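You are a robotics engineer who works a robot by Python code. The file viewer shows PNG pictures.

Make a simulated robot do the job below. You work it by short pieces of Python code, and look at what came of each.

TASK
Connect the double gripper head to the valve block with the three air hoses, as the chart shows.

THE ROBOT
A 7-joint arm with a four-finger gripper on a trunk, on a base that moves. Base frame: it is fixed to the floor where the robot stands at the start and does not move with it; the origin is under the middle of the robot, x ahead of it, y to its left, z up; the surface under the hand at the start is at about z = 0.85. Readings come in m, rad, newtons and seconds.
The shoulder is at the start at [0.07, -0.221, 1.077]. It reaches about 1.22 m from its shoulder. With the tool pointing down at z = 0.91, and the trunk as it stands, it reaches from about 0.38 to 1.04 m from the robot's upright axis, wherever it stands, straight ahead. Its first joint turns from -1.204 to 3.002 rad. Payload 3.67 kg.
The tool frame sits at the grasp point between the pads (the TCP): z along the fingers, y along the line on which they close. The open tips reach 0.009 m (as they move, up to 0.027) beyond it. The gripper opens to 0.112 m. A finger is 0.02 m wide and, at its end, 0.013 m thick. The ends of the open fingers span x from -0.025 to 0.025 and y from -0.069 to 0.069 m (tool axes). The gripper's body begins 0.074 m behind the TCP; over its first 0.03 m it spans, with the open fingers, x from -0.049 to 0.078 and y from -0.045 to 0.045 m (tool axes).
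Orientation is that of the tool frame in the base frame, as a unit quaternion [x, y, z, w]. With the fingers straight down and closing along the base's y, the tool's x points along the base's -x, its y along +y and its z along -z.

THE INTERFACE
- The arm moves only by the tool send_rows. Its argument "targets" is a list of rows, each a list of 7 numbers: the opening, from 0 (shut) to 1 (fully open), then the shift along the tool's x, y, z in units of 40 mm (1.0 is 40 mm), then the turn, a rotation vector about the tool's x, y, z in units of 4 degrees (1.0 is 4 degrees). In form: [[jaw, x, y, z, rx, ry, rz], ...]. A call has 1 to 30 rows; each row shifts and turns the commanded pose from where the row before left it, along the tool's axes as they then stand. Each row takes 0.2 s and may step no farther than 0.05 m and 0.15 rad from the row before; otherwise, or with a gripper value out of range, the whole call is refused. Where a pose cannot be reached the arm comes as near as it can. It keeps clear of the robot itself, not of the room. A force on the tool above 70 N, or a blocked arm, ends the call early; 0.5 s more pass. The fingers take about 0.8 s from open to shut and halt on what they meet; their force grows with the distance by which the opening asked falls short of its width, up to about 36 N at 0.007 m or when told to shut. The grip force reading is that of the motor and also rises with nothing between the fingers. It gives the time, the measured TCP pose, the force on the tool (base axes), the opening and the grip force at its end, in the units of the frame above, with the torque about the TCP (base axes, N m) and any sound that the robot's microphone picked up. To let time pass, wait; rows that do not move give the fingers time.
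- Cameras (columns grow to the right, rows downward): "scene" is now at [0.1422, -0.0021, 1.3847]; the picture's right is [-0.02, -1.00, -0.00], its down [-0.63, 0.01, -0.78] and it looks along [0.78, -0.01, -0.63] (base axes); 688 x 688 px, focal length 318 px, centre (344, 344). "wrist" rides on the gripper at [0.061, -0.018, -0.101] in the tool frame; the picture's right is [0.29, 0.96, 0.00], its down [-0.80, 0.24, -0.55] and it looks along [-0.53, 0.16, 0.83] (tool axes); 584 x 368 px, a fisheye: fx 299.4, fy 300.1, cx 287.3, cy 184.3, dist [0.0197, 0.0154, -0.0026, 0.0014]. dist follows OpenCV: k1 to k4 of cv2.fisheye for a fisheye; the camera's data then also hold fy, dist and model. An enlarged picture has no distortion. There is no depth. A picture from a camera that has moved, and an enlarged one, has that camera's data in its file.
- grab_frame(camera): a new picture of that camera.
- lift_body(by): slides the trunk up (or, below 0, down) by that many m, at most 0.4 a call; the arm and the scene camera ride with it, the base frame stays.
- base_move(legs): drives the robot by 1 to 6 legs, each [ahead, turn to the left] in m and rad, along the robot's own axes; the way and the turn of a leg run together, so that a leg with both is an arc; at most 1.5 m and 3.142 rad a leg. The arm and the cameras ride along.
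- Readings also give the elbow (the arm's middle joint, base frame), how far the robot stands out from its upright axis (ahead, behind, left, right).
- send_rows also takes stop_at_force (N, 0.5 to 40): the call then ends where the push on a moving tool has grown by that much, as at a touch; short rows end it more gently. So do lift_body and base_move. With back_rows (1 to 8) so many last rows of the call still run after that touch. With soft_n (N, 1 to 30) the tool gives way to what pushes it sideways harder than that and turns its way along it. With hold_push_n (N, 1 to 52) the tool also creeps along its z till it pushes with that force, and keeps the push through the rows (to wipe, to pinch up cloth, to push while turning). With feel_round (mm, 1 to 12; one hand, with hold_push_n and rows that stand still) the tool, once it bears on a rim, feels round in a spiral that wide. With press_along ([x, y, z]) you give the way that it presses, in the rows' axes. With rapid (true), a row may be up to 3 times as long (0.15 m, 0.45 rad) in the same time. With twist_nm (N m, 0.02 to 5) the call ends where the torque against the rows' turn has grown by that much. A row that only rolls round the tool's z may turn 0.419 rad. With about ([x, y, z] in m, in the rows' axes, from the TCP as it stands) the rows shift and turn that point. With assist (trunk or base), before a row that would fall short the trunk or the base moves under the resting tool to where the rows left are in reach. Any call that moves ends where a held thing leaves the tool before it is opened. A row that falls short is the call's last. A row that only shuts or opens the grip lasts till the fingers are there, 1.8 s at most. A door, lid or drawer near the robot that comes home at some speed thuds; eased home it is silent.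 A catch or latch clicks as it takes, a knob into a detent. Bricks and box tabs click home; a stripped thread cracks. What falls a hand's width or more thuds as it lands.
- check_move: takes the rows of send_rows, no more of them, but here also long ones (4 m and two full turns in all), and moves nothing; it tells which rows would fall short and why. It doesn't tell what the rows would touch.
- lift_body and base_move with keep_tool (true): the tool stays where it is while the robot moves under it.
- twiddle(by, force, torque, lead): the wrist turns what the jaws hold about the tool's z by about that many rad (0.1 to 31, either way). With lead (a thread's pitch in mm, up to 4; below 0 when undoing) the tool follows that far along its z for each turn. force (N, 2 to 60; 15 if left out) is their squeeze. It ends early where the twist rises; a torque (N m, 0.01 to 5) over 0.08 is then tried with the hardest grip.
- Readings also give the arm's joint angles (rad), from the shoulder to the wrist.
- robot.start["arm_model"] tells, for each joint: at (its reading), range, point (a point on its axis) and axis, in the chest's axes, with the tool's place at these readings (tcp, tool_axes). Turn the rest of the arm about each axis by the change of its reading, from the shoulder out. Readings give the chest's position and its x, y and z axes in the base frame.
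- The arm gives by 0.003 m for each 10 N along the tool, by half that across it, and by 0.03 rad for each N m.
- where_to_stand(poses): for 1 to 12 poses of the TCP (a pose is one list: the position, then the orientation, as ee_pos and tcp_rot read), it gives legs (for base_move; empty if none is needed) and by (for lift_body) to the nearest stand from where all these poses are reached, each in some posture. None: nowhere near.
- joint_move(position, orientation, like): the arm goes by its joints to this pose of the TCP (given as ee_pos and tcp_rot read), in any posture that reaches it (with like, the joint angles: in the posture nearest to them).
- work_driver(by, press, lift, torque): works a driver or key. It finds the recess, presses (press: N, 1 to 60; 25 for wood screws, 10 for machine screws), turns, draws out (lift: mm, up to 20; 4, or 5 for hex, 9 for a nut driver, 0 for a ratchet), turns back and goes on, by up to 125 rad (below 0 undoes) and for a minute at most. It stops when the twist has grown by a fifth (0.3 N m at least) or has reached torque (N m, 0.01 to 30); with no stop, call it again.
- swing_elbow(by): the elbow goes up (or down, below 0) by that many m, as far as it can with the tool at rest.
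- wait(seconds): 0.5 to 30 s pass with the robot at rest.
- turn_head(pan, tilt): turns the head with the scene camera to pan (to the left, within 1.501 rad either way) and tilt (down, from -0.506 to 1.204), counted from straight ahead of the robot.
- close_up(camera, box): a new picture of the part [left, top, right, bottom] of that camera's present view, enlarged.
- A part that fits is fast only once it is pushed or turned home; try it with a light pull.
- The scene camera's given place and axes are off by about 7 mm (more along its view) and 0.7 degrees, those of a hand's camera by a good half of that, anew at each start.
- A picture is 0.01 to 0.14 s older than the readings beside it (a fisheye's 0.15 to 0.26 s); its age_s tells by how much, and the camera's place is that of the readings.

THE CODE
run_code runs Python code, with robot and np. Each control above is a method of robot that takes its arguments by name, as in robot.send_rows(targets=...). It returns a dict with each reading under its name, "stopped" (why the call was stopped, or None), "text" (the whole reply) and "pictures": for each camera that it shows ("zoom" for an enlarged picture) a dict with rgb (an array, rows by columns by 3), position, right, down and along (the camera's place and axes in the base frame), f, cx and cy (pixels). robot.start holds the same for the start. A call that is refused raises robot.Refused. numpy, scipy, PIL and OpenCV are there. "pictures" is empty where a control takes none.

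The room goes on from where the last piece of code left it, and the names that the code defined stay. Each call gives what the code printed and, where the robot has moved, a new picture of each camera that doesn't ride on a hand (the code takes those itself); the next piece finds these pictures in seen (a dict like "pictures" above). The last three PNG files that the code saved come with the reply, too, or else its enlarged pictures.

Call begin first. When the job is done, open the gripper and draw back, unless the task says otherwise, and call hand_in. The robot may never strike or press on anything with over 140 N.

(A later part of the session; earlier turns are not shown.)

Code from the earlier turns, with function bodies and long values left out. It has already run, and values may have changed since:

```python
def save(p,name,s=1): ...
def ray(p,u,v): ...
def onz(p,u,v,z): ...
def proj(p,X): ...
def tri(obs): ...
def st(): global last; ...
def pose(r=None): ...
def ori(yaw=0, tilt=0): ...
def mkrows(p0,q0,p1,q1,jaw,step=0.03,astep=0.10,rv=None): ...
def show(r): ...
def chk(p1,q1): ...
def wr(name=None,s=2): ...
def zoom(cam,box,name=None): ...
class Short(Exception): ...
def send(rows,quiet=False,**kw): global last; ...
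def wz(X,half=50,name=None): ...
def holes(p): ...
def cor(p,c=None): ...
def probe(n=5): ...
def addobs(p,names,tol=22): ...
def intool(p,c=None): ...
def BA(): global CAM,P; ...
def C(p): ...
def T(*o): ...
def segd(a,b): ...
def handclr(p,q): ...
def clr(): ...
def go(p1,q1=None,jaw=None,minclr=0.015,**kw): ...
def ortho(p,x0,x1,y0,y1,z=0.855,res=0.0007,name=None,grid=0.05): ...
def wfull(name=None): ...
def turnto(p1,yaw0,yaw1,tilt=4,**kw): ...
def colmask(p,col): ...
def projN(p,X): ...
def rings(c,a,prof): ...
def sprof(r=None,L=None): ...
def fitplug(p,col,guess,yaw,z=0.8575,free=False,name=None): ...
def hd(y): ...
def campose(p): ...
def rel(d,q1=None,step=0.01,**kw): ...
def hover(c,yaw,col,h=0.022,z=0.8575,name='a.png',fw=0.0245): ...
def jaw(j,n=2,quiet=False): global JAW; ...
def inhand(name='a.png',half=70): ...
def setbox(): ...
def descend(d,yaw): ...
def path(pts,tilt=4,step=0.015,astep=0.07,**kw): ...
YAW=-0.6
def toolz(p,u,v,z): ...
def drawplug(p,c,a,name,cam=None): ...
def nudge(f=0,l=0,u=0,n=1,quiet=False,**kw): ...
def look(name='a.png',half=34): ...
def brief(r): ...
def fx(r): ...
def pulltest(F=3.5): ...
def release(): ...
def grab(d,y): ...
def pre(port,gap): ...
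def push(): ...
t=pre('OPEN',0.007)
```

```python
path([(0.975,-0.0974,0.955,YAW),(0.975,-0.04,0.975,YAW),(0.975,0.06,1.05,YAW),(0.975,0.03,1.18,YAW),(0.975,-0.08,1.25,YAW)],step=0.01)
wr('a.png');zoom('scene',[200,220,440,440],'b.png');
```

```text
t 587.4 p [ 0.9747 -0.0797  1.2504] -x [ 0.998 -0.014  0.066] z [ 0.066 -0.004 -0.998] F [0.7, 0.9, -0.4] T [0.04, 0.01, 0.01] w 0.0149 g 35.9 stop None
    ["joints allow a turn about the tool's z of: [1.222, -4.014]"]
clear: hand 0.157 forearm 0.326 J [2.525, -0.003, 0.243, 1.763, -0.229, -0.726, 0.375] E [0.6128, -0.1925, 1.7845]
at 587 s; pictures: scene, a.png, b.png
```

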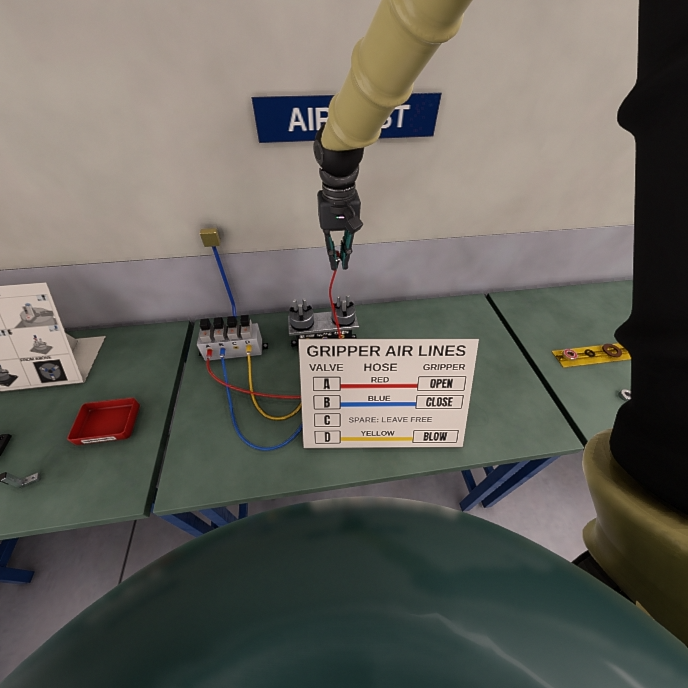

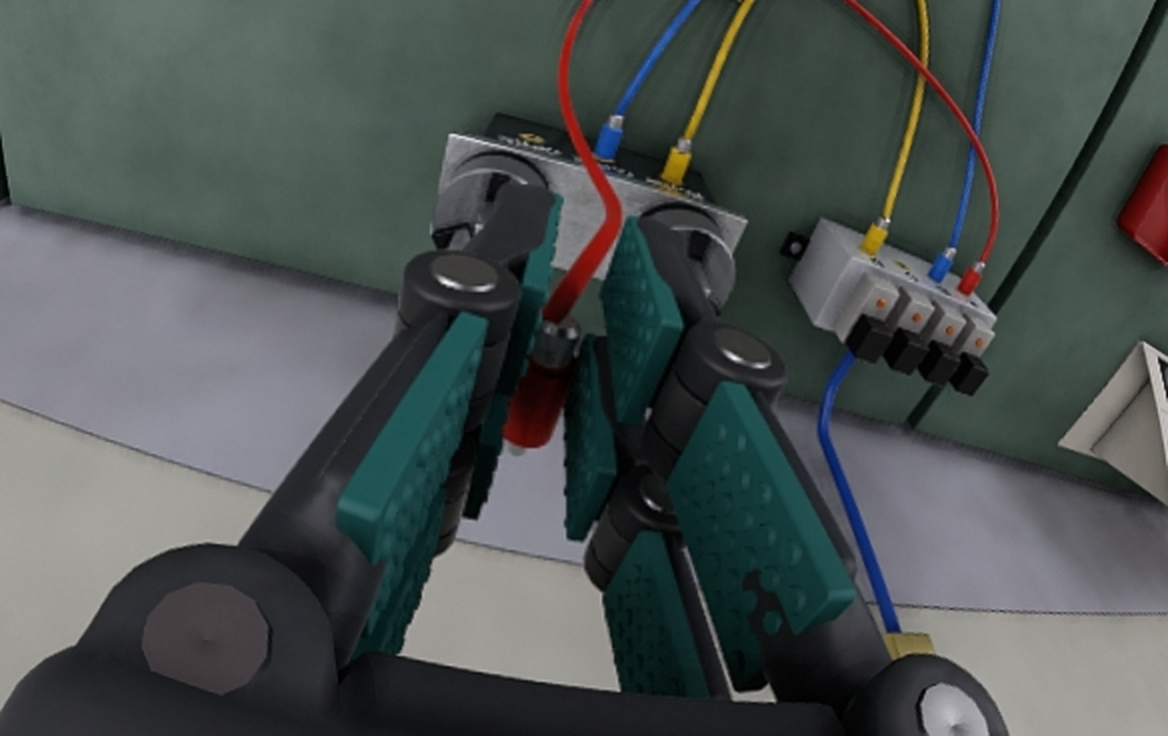

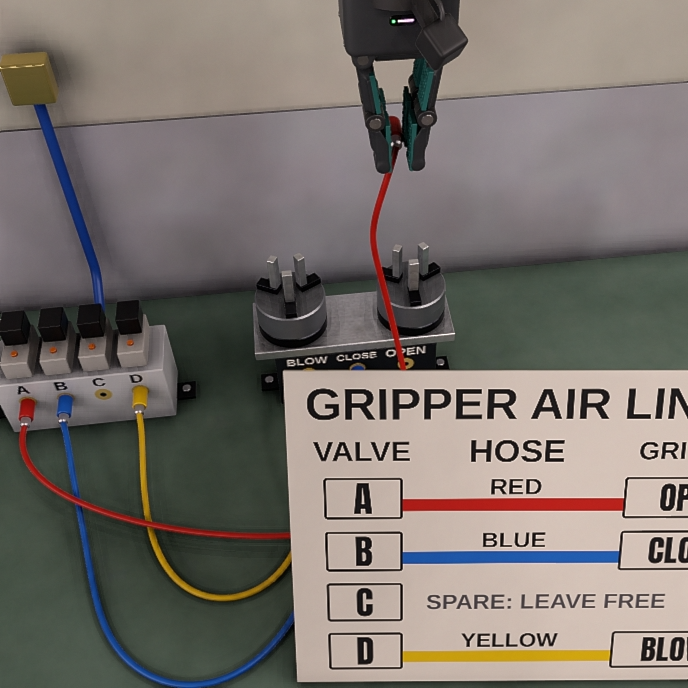

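```python
path([(0.975,-0.25,1.17,YAW),(0.98,-0.40,1.02,YAW),(0.99,-0.48,0.92,YAW),(1.06,-0.46,0.90,YAW),(1.11,-0.38,0.90,YAW)],step=0.012)
wr('a.png')
path([(1.09,-0.28,0.90,YAW),(1.0,-0.22,0.905,YAW)],step=0.008)
wr('b.png')
path([(0.975,-0.17,0.915,YAW),(0.976,-0.0974,0.9215,YAW)],step=0.006)
wr('c.png');
```

```text
t 600.4 p [ 1.1106 -0.376   0.9036] -x [ 0.997 -0.004  0.074] z [ 0.074 -0.    -0.997] F [0.1, 1.0, 0.4] T [0.0, 0.01, -0.02] w 0.0149 g 35.9 stop None
    ["joints allow a turn about the tool's z of: [3.84, -3.316]"]
clear: hand 0.223 forearm 0.175 J [1.848, 0.332, 0.15, 1.199, -0.384, -0.604, 0.026] E [0.7671, -0.3682, 1.4742]
t 606.1 p [ 1.0005 -0.2198  0.9041] -x [ 0.998 -0.016  0.066] z [ 0.066 -0.001 -0.998] F [0.0, -0.3, 0.8] T [0.03, -0.04, -0.01] w 0.0149 g 35.7 stop None
    ["joints allow a turn about the tool's z of: [3.84, -3.84]"]
clear: hand 0.104 forearm 0.106 J [1.991, 0.101, 0.077, 1.607, -0.33, -0.333, 0.257] E [0.7716, -0.2509, 1.5527]
t 611.2 p [ 0.9772 -0.0983  0.9219] -x [ 0.997 -0.006  0.076] z [ 0.076 -0.    -0.997] F [-0.4, -0.5, -0.2] T [-0.02, -0.01, 0.01] w 0.0149 g 35.7 stop None
    ["joints allow a turn about the tool's z of: [3.491, -4.014]"]
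clear: hand 0.060 forearm 0.077 J [2.035, -0.086, 0.124, 1.674, -0.286, -0.298, 0.403] E [0.76, -0.1535, 1.5797]
at 611 s; pictures: scene, a.png, b.png, c.png
```

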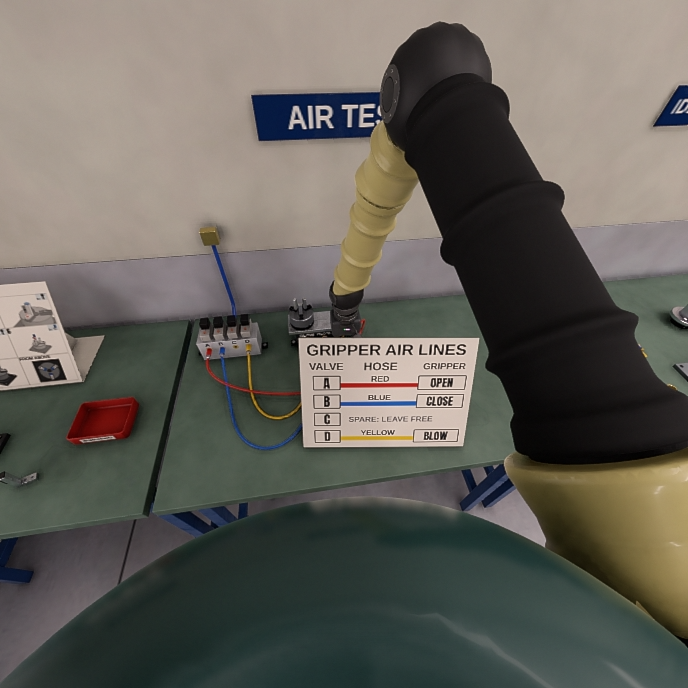

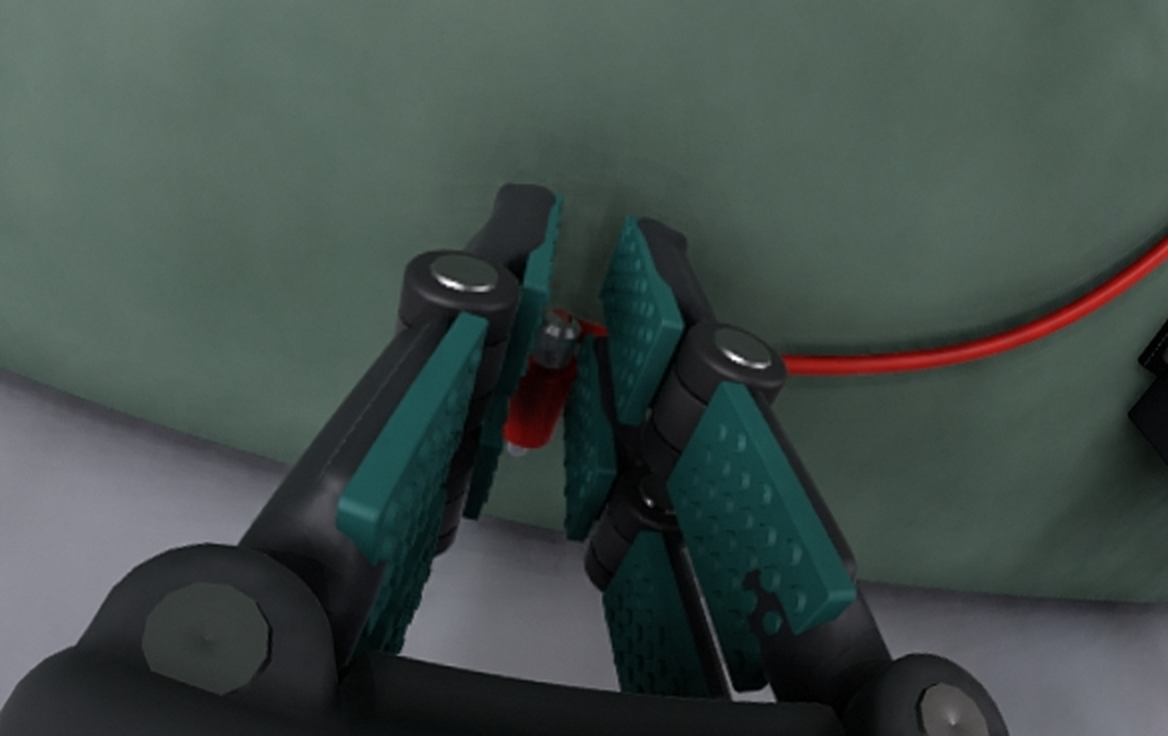

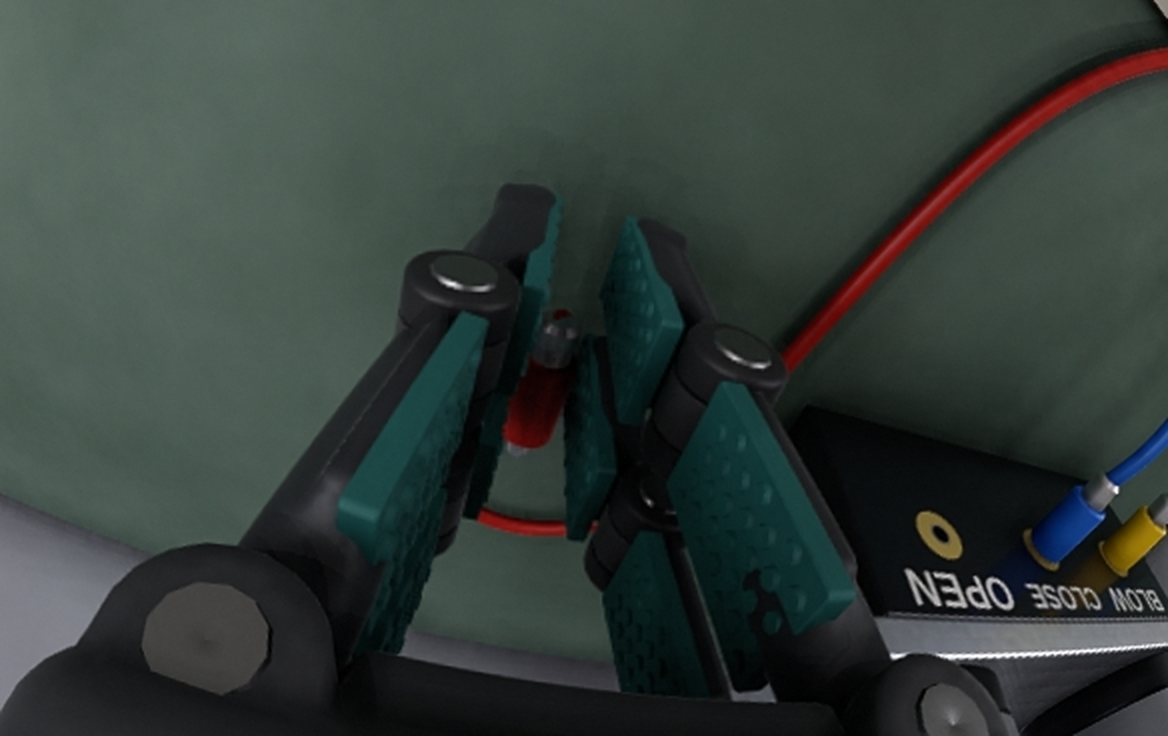

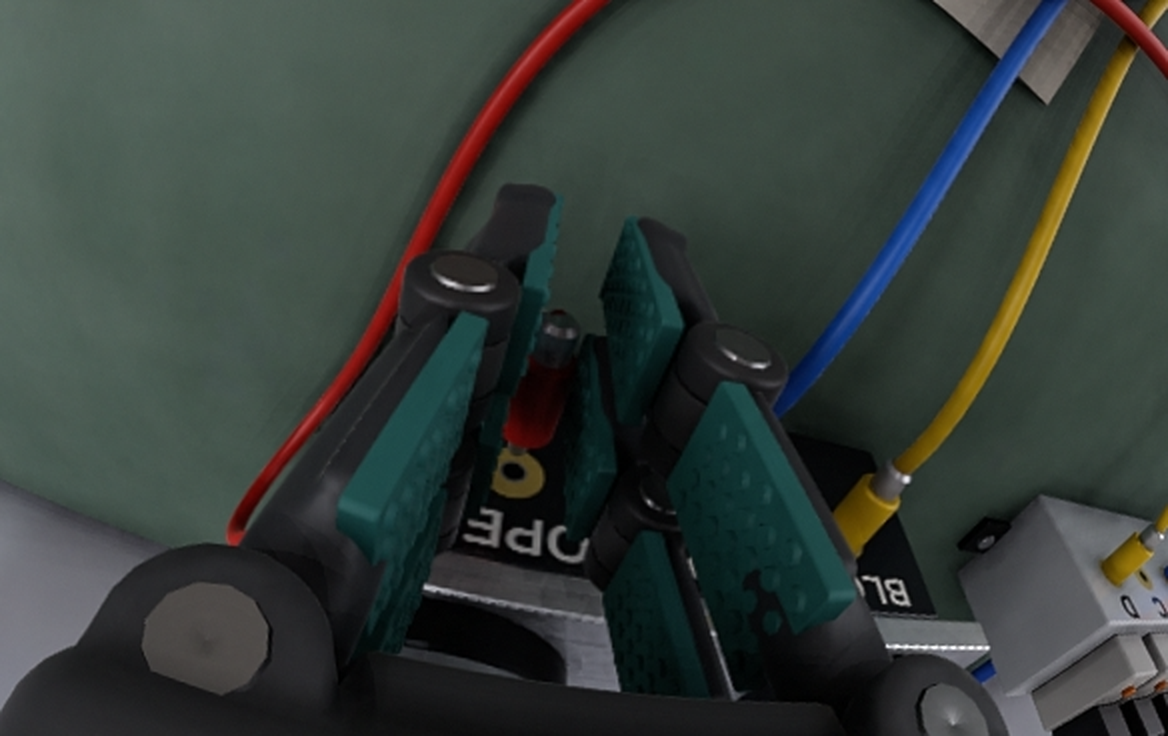

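```python
nudge(4,0,0,n=3,quiet=True);brief(st());L=look('b.png');zoom('wrist',[200,110,360,270],'a.png');
```

```text
[ 0.9802 -0.097   0.9224] F [-0.22, -0.07, -0.29] T [-0.01, -0.01, -0.01] w 0.0149 []
at 613 s; pictures: scene, b.png, a.png
```

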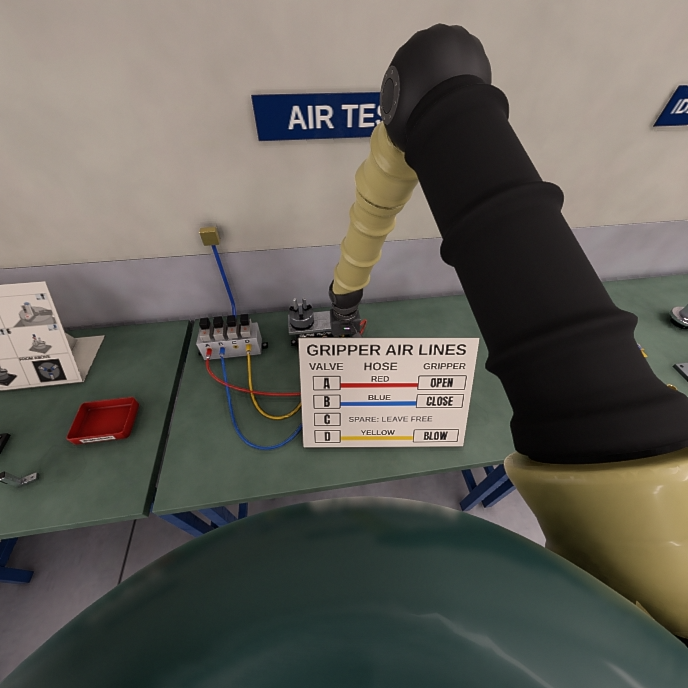

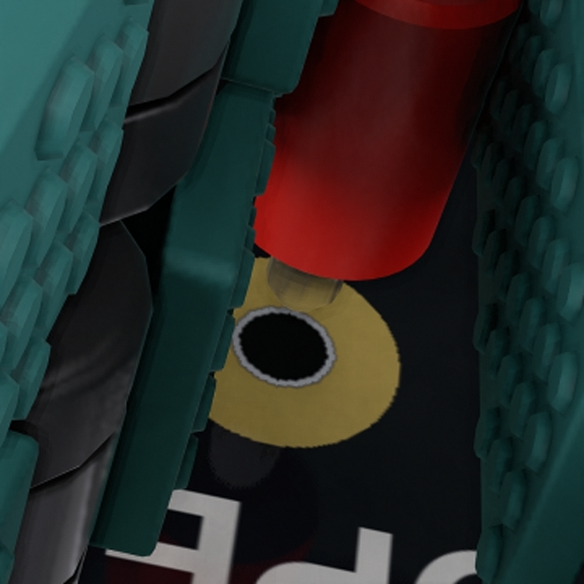

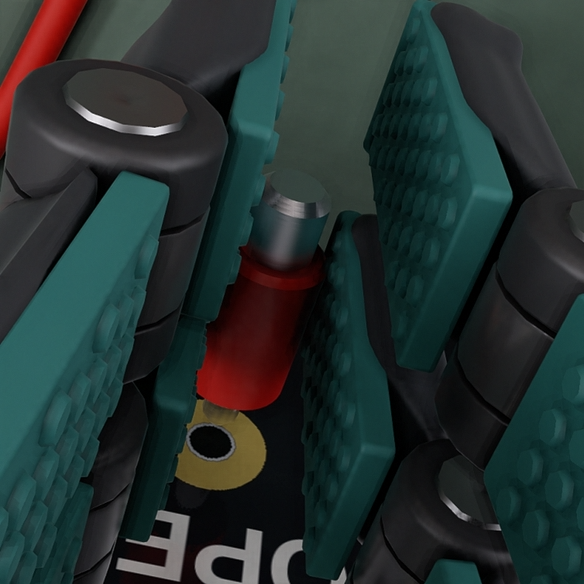

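```python
nudge(3,0,-0.6,n=3,quiet=True);L=look('a.png')
r=nudge(6.5,0,0,n=8,stop_at_force=6,quiet=True);brief(st());L2=look('b.png')
```

```text
[ 0.9904 -0.098   0.92  ] F [-4.15, 3.34, 0.65] T [0.09, 0.04, 0.18] w 0.0149 []
at 616 s; pictures: scene, a.png, b.png
```

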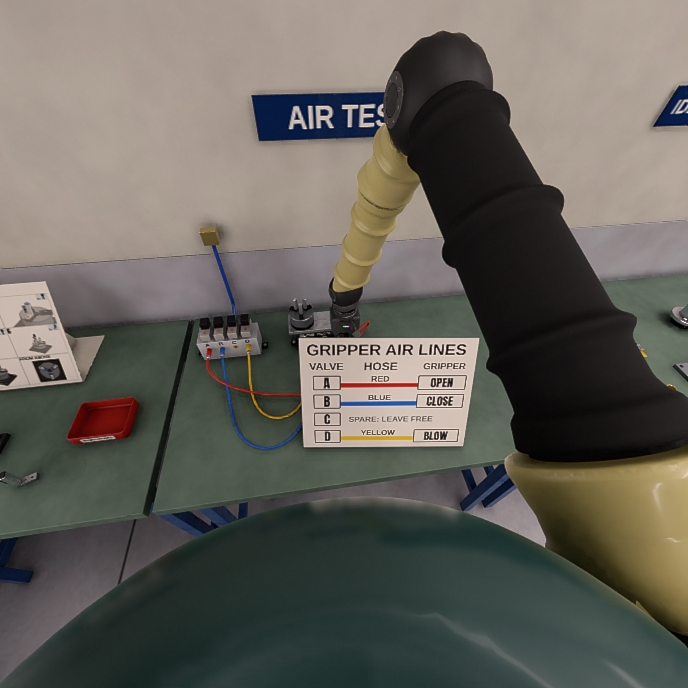

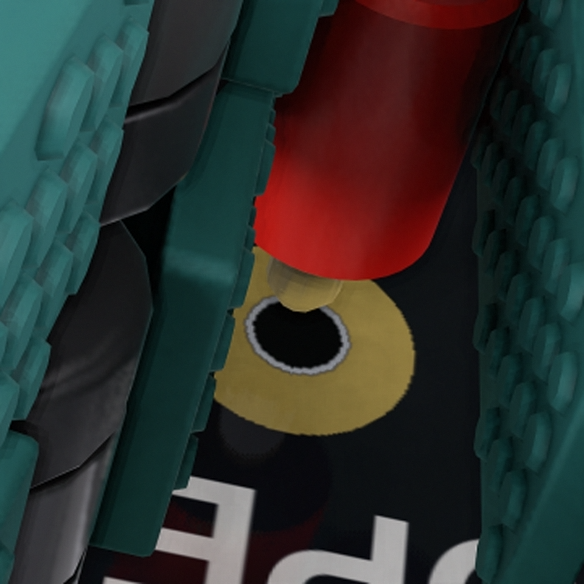

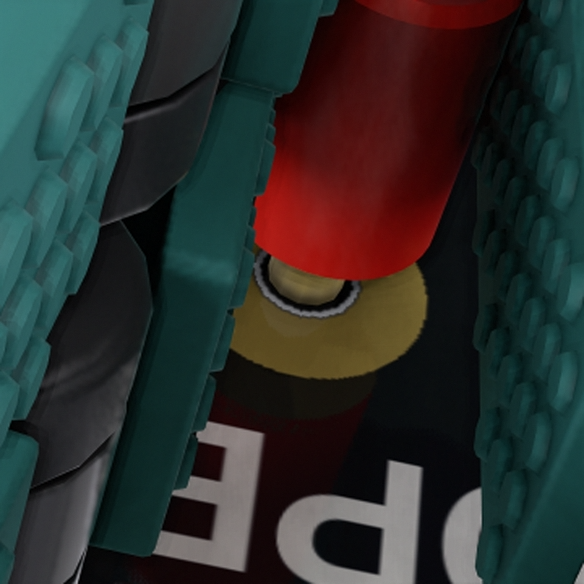

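```python
nudge(0,0.9,0.2,quiet=True)
ok=push();print(ok)
if ok: pulltest()
L2=look('b.png',50)
```

```text
[ 0.9905 -0.0971  0.9221] F [-7.3, 2.7, -1.3] T [0.02, 0.22, 0.05] w 0.0149 []
[ 0.99   -0.097   0.9207] F [-10.2, 2.4, 1.3] T [0.05, 0.16, 0.1] w 0.0149 []
[ 0.992  -0.0971  0.9201] F [-11.6, 2.8, -0.2] T [0.07, 0.28, 0.1] w 0.0149 []
[ 0.9924 -0.097   0.9219] F [-15.4, 3.8, -1.9] T [0.08, 0.38, 0.16] w 0.0149 []
[ 0.9955 -0.0962  0.9215] F [-12.2, 2.6, -1.1] T [0.06, 0.34, 0.11] w 0.0149 ['heard: snap']
True
[ 0.9955 -0.0962  0.9214] F [-10.1, 3.3, -1.0] T [0.07, 0.26, 0.09] w 0.0149 []
[ 0.9955 -0.0962  0.9213] F [-6.0, 2.5, -1.9] T [0.06, 0.16, 0.14] w 0.0149 []
[ 0.9954 -0.0962  0.9212] F [-3.2, 1.8, -3.4] T [0.06, 0.16, 0.08] w 0.0149 []
[ 0.9953 -0.0962  0.921 ] F [-1.0, 4.0, -2.0] T [0.09, 0.13, 0.14] w 0.0149 []
[ 0.996  -0.0961  0.9216] F [1.4, 3.4, -0.5] T [-0.01, -0.06, 0.11] w 0.0149 []
[ 0.9959 -0.0961  0.9215] F [4.3, 2.5, -3.0] T [0.04, 0.03, 0.06] w 0.0149 []
[ 0.9959 -0.0961  0.9215] F [4.75, 2.67, -2.81] T [0.02, -0.07, 0.13] w 0.0149 []
at 624 s; pictures: scene, b.png
```

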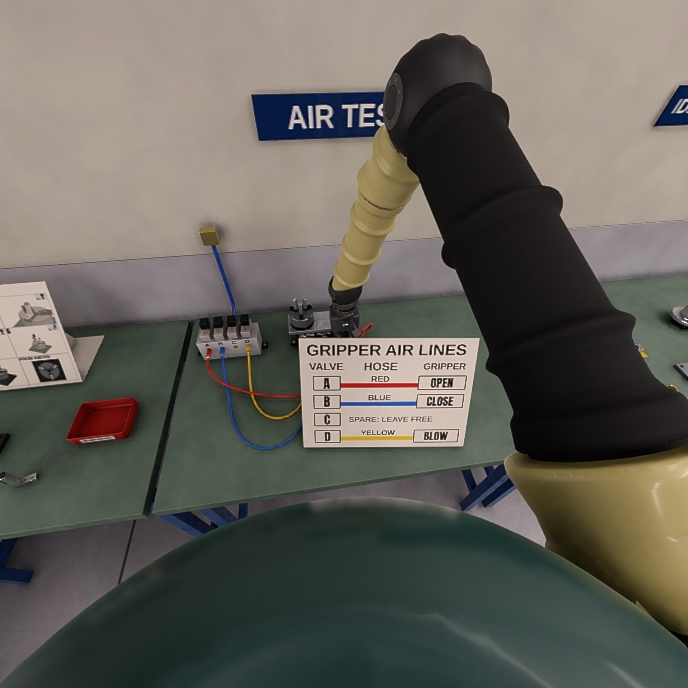

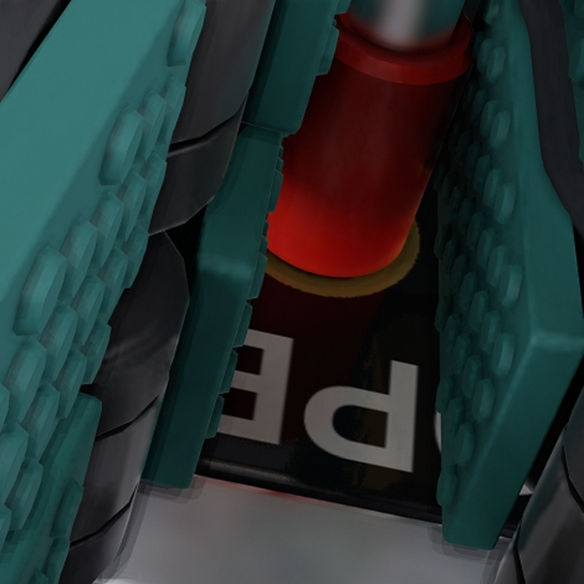

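```python
release()
go([0.99,-0.10,1.10],ori(0,0),quiet=True,step=0.02)
go([0.98,-0.09,1.17],ori(0,-22),quiet=True,jaw=1.0);setbox();clr()
st();M=wfull('w.png');ortho(C(M),0.7,1.22,-0.35,0.4,name='a.png',res=0.0008)
wz([1.02,-0.13,0.89],55,'b.png');
```

```text
clear: hand 0.113 forearm 0.297 J [2.253, 0.03, 0.264, 1.478, -0.166, -1.19, 0.283] E [0.7102, -0.21, 1.6803]
at 631 s; pictures: scene, w.png, a.png, b.png
```

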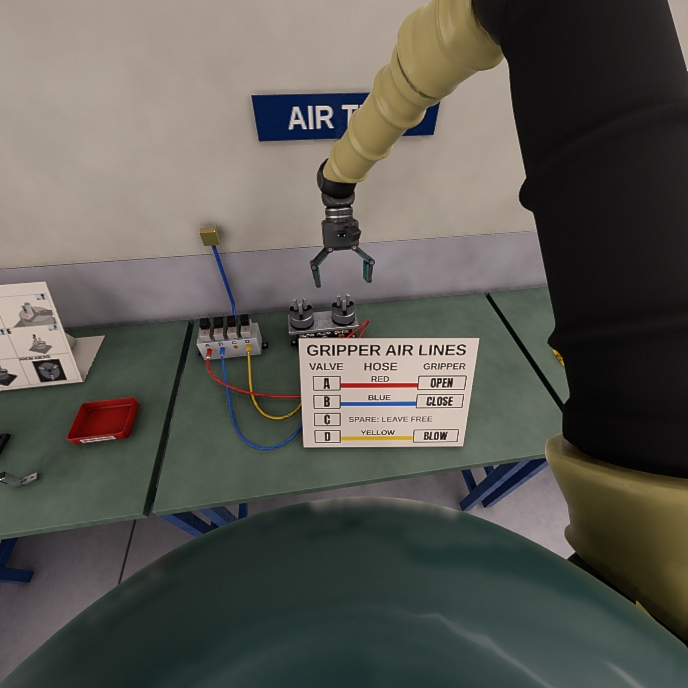

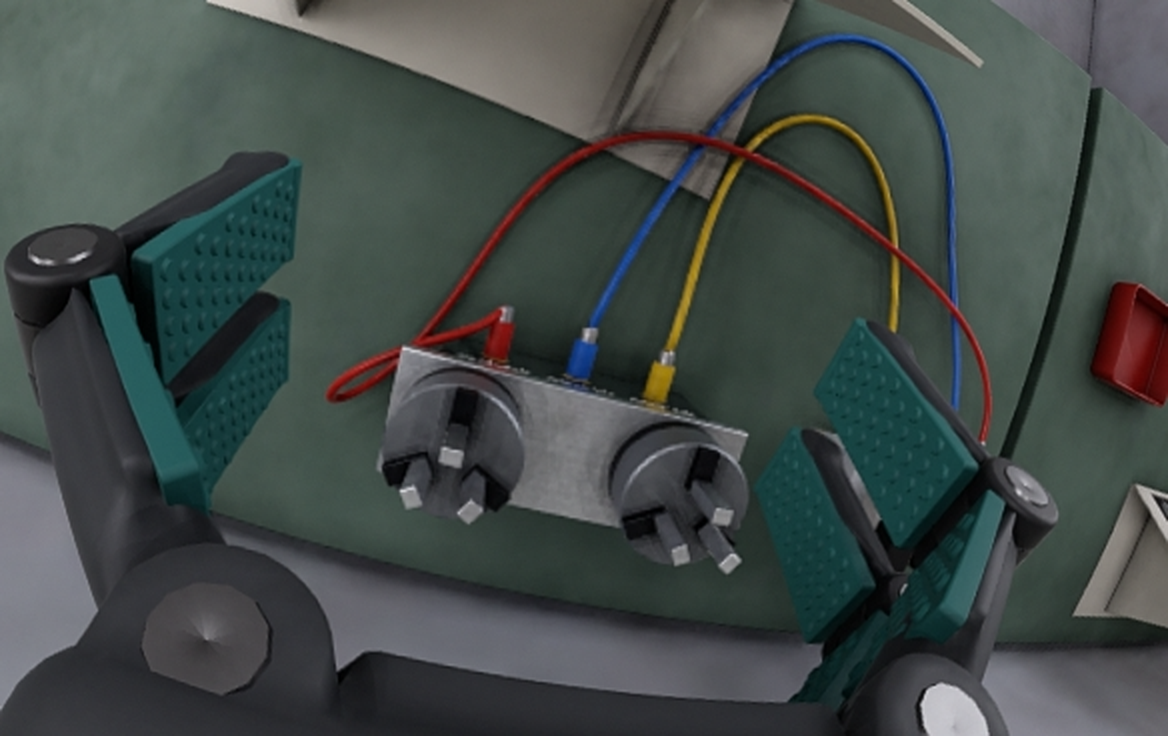

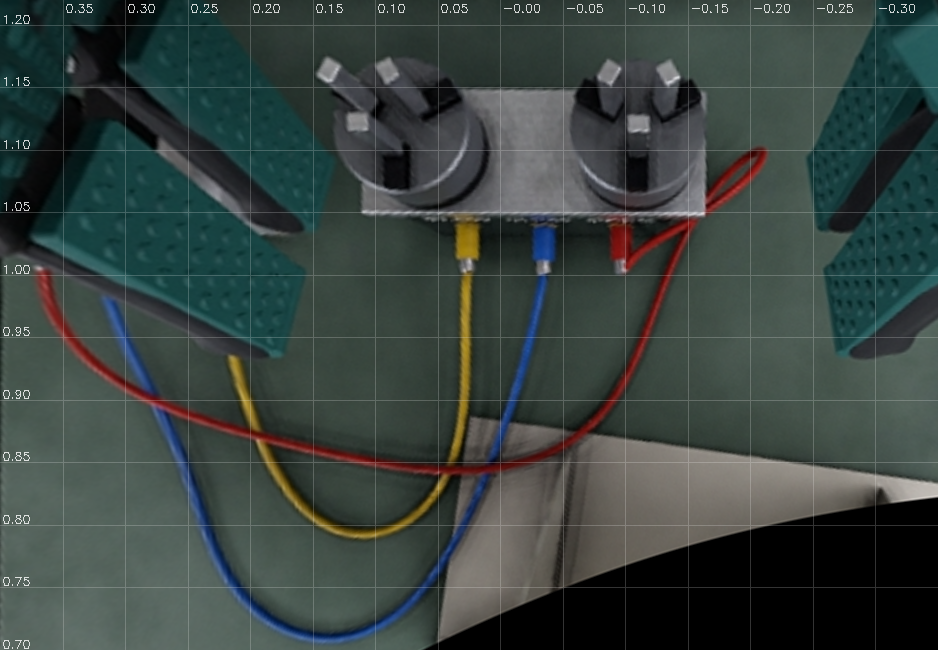

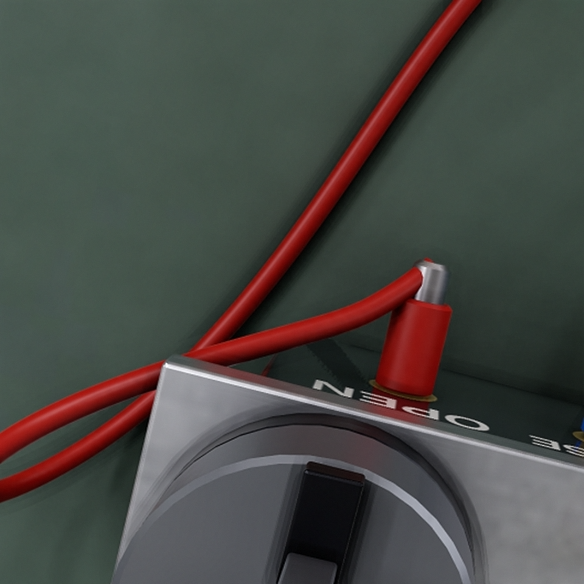

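```python
go([0.92,-0.22,1.33],ori(0,0),quiet=True);clr()
last=robot.base_move(legs=[[-0.10,0],[0,1.5708],[0.28,0],[0,-1.5708],[0.06,0]]);print(last['robot x, y, heading'],last['stopped'])
st();clr()
go([0.88,0.20,1.22],ori(0,-15),quiet=True);clr()
st();M=wfull('w.png');ortho(C(M),0.62,1.08,-0.12,0.45,name='a.png',res=0.0006,z=0.865);
```

```text
clear: hand 0.203 forearm 0.396 J [2.702, 0.199, 0.134, 1.852, -0.302, -0.894, 0.223] E [0.5331, -0.2975, 1.8242]
[0.1676, 0.2991, -0.002] None
clear: hand 0.190 forearm 0.385 J [2.704, 0.197, 0.131, 1.855, -0.302, -0.888, 0.225] E [0.4867, -0.0197, 1.8256]
clear: hand 0.129 forearm 0.323 J [2.438, 0.023, 0.272, 1.705, -0.162, -1.021, 0.323] E [0.6053, 0.0725, 1.7541]
at 649 s; pictures: scene, w.png, a.png
```

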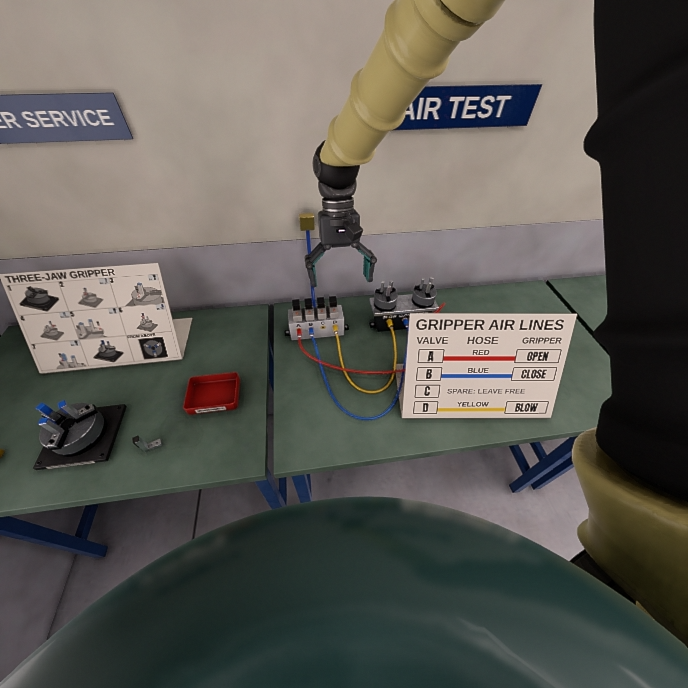

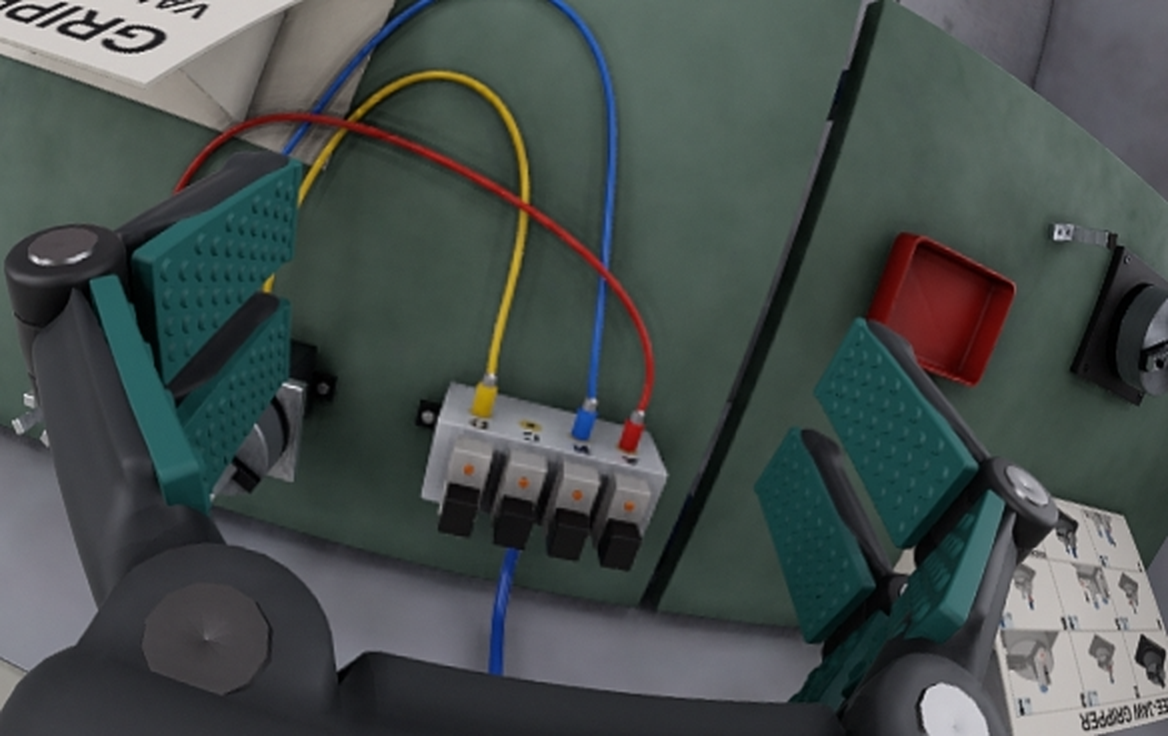

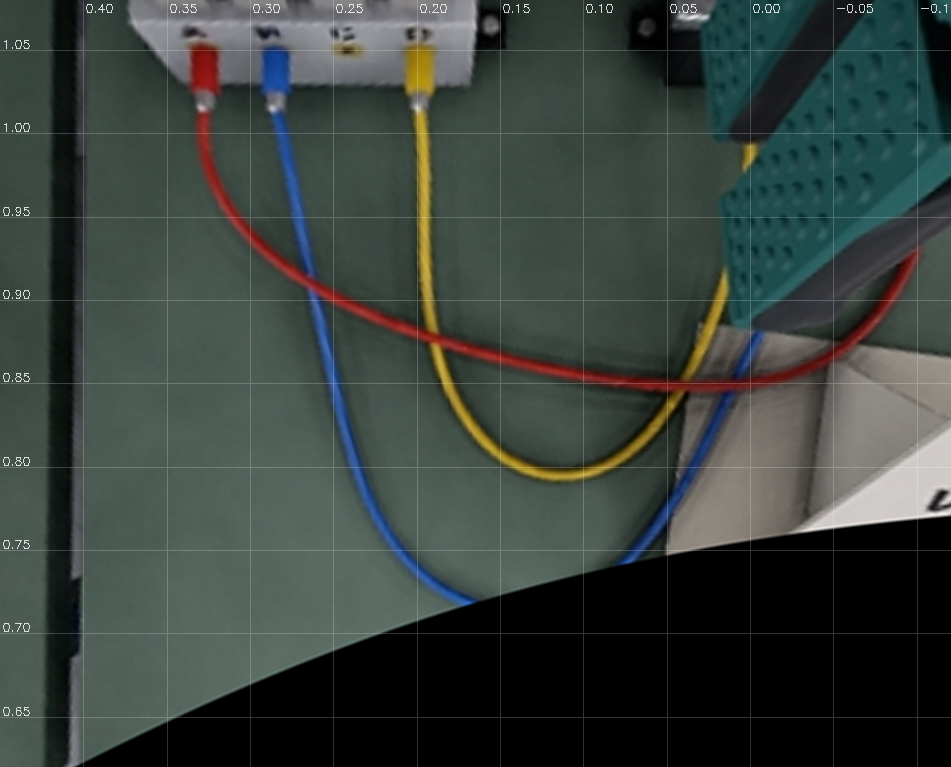

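```python
JAW=0.28;setbox()
for yy in (78,-102): print(yy,[round(handclr(np.array([0.861,0.135,z]),ori(yy,0)),3) for z in(0.885,0.92,0.96,1.0)])
go([0.88,0.22,1.02],ori(60,0),quiet=True)
go([0.862,0.19,0.96],ori(77,0),quiet=True);clr()
st();M=wfull('w.png');ortho(C(M),0.78,0.95,0.08,0.28,name='a.png',res=0.0003,z=0.868);
```

```text
78 [np.float64(0.02), np.float64(0.018), np.float64(0.017), np.float64(0.017)]
-102 [np.float64(0.05), np.float64(0.05), np.float64(0.05), np.float64(0.05)]
clear: hand 0.069 forearm 0.116 J [2.101, 0.091, 0.302, 1.845, -0.834, -0.41, -0.469] E [0.7031, 0.0399, 1.6107]
at 654 s; pictures: scene, w.png, a.png
```

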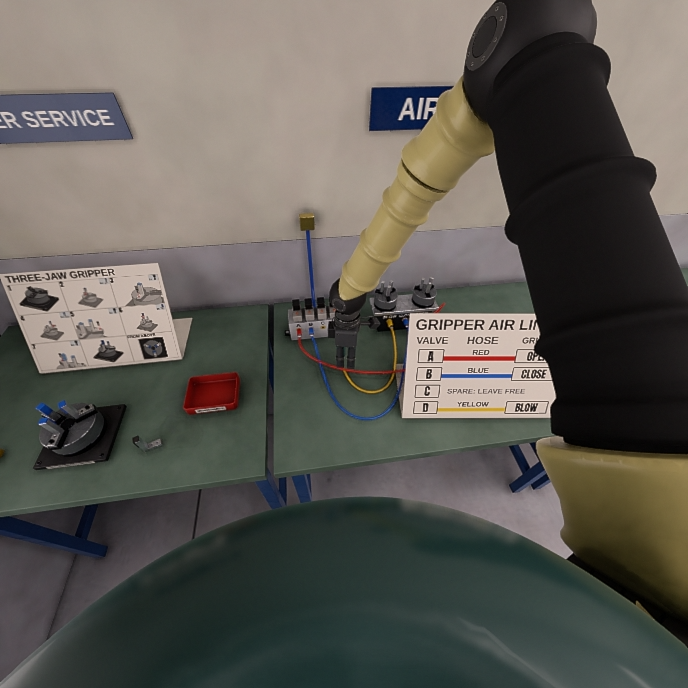

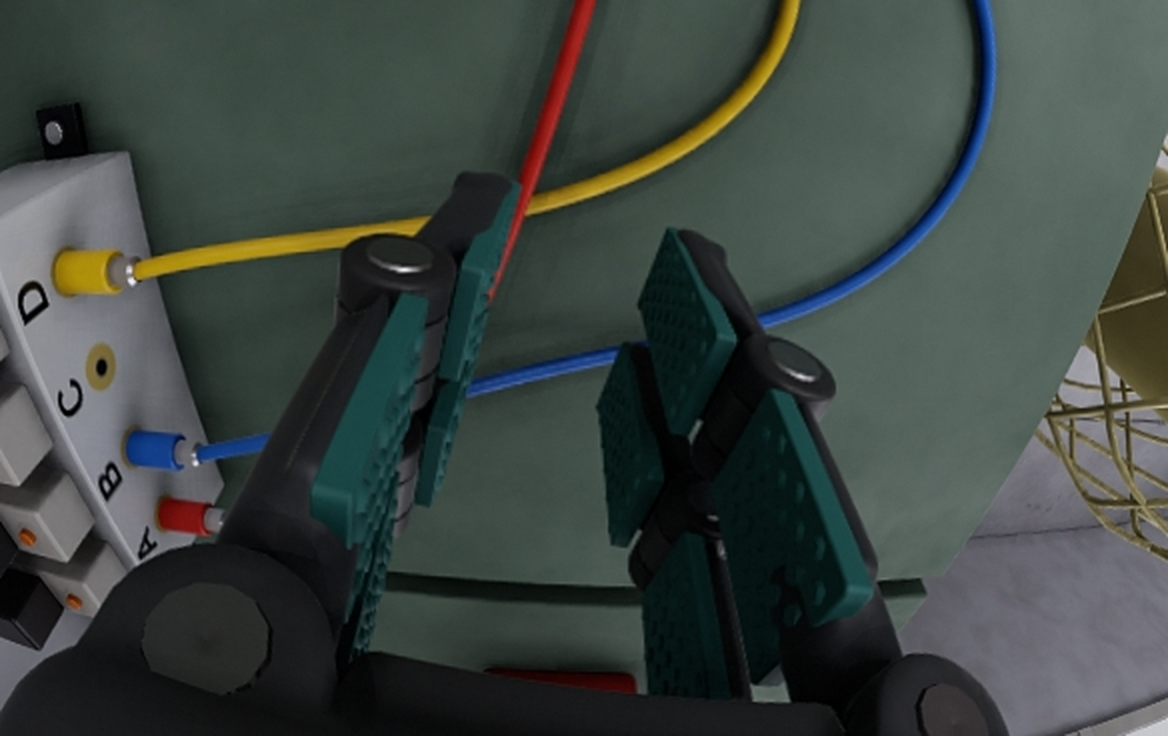

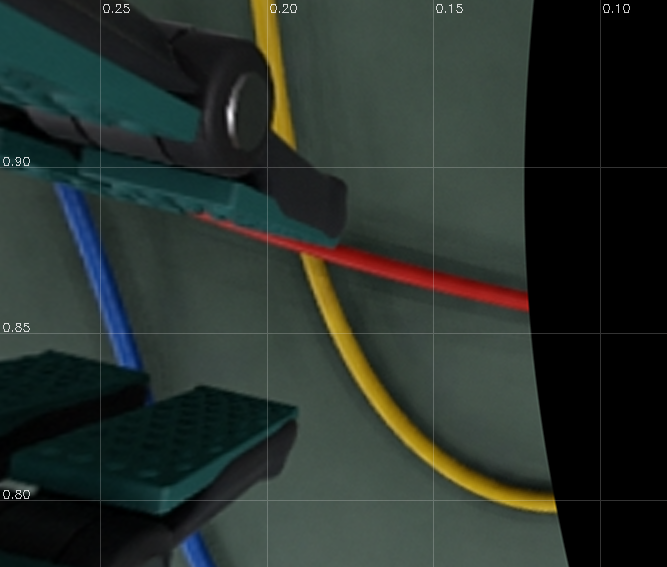

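```python
jaw(0.21,quiet=True);setbox()
go([0.864,0.165,0.92],ori(78,0),quiet=True,step=0.01,stop_at_force=4);clr()
go([0.863,0.138,0.912],ori(78,0),quiet=True,step=0.006,stop_at_force=4);clr()
go([0.863,0.138,0.883],ori(78,0),quiet=True,step=0.005,stop_at_force=3);clr()
wr('a.png')
jaw(0.0,3)
rel([0.002,0.01,0.025],step=0.005,stop_at_force=4)
wr('b.png');
```

```text
clear: hand 0.047 forearm 0.081 J [2.044, 0.096, 0.258, 1.822, -0.867, -0.354, -0.496] E [0.7199, 0.0337, 1.5836]
clear: hand 0.025 forearm 0.057 J [2.033, 0.12, 0.232, 1.82, -0.878, -0.342, -0.513] E [0.7162, 0.0238, 1.5763]
clear: hand 0.022 forearm 0.046 J [1.988, 0.106, 0.216, 1.794, -0.883, -0.312, -0.51] E [0.7275, 0.0277, 1.5548]
t 661.4 p [0.8634 0.1367 0.884 ] -x [0.209 0.978 0.002] z [-0.008  0.004 -1.   ] F [1.3, 0.9, 1.9] T [0.05, 0.01, -0.03] w 0.0045 g 34.7 stop None
    ['mean force: [0.05, 0.04, 1.1]', "joints allow a turn about the tool's z of: [5.236, -2.793]"]
t 663.0 p [0.8635 0.1474 0.9086] -x [0.209 0.978 0.002] z [-0.008  0.004 -1.   ] F [-0.7, 0.6, 0.8] T [-0.05, 0.03, 0.01] w 0.0052 g 37.8 stop None
    ["joints allow a turn about the tool's z of: [5.061, -2.793]"]
at 663 s; pictures: scene, a.png, b.png
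```

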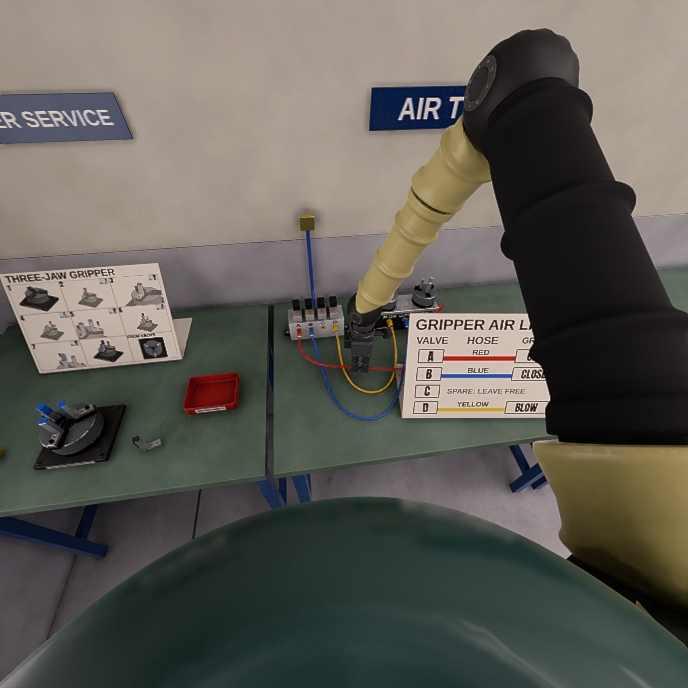

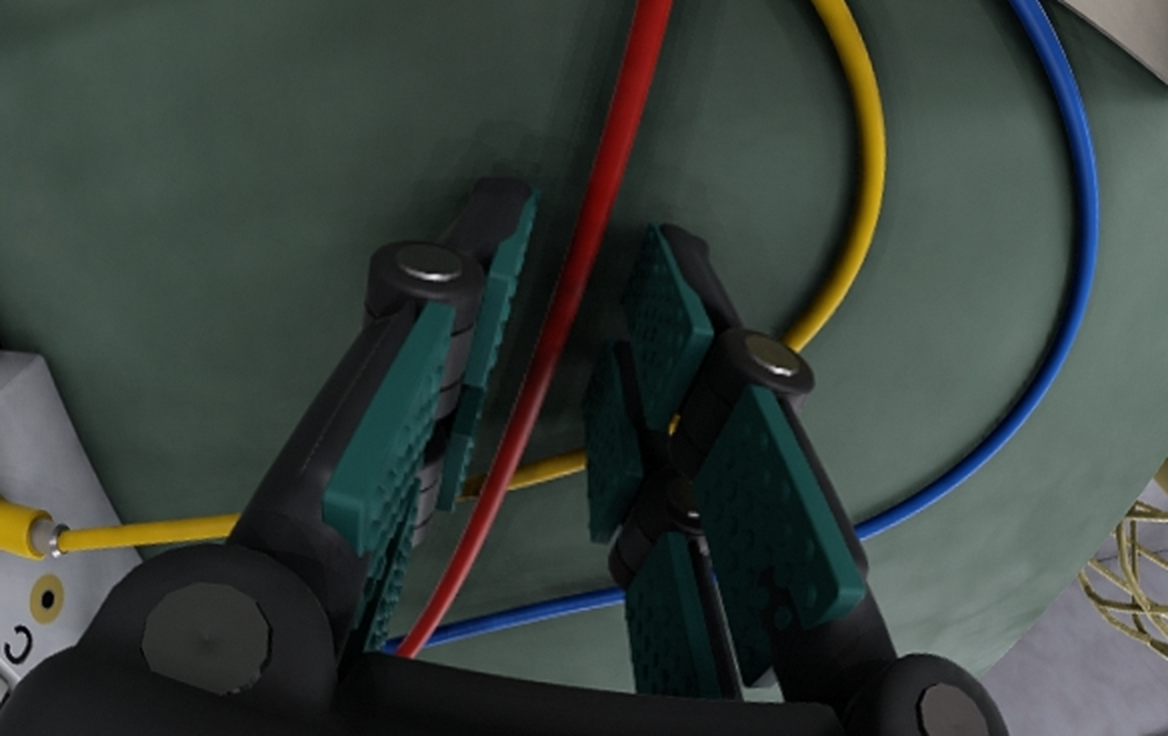

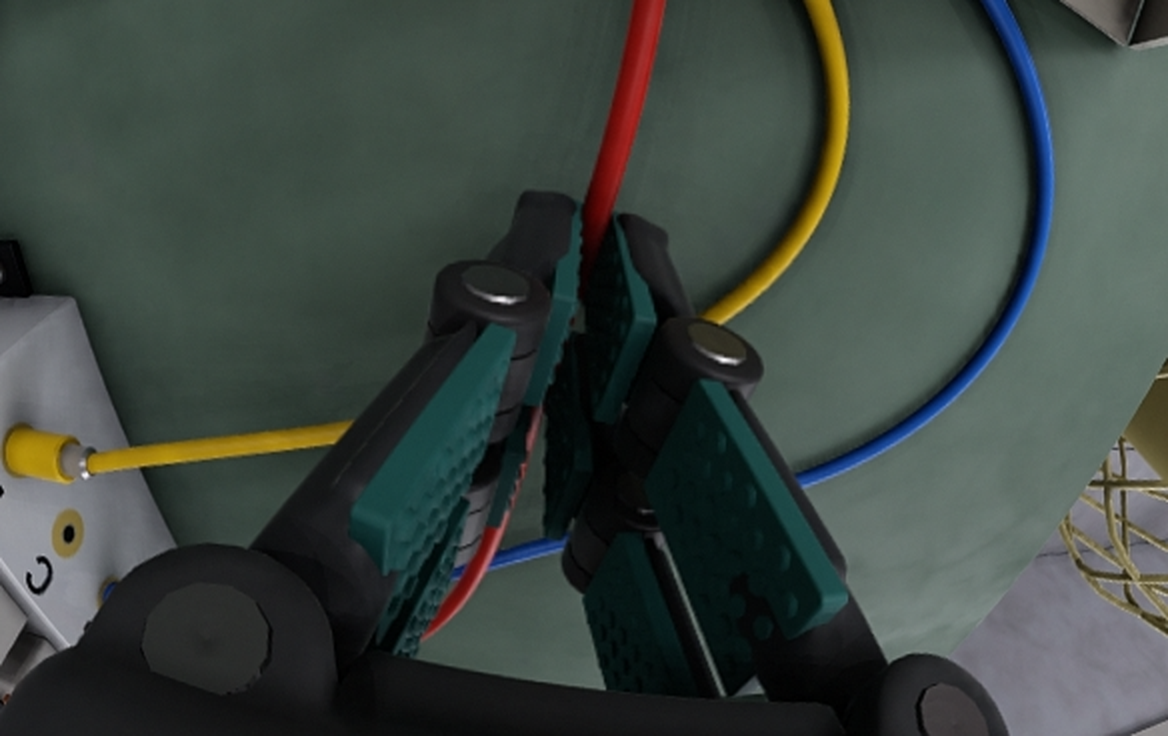

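```python
path([(0.83,0.25,0.935,72),(0.815,0.34,0.94,62)],tilt=0,step=0.006,stop_at_force=3)
zoom('scene',[265,270,475,450],'a.png')
if not last['stopped']:
    path([(0.83,0.42,0.945,60)],tilt=0,step=0.005,stop_at_force=3)
zoom('scene',[265,270,475,450],'b.png');
```

```text
t 663.9 p [0.864  0.1474 0.9087] -x [0.209 0.978 0.002] z [-0.008  0.004 -1.   ] F [1.1, 0.1, 3.1] T [0.05, -0.08, 0.0] w 0.0043 g 34.2 stop stopped in row 1: the force on the tool changed by as much as was asked; the commanded pose now lies on the row's line, as far along as the tool got
    ["joints allow a turn about the tool's z of: [5.061, -2.793]", "stopped in row 1: the force on the tool changed by as much as was asked; the commanded pose now lies on the row's line, as far along as the tool got"]
clear: hand 0.031 forearm 0.062 J [2.025, 0.119, 0.244, 1.81, -0.864, -0.356, -0.524] E [0.7192, 0.0241, 1.5738]
at 664 s; pictures: scene, a.png, b.png
```

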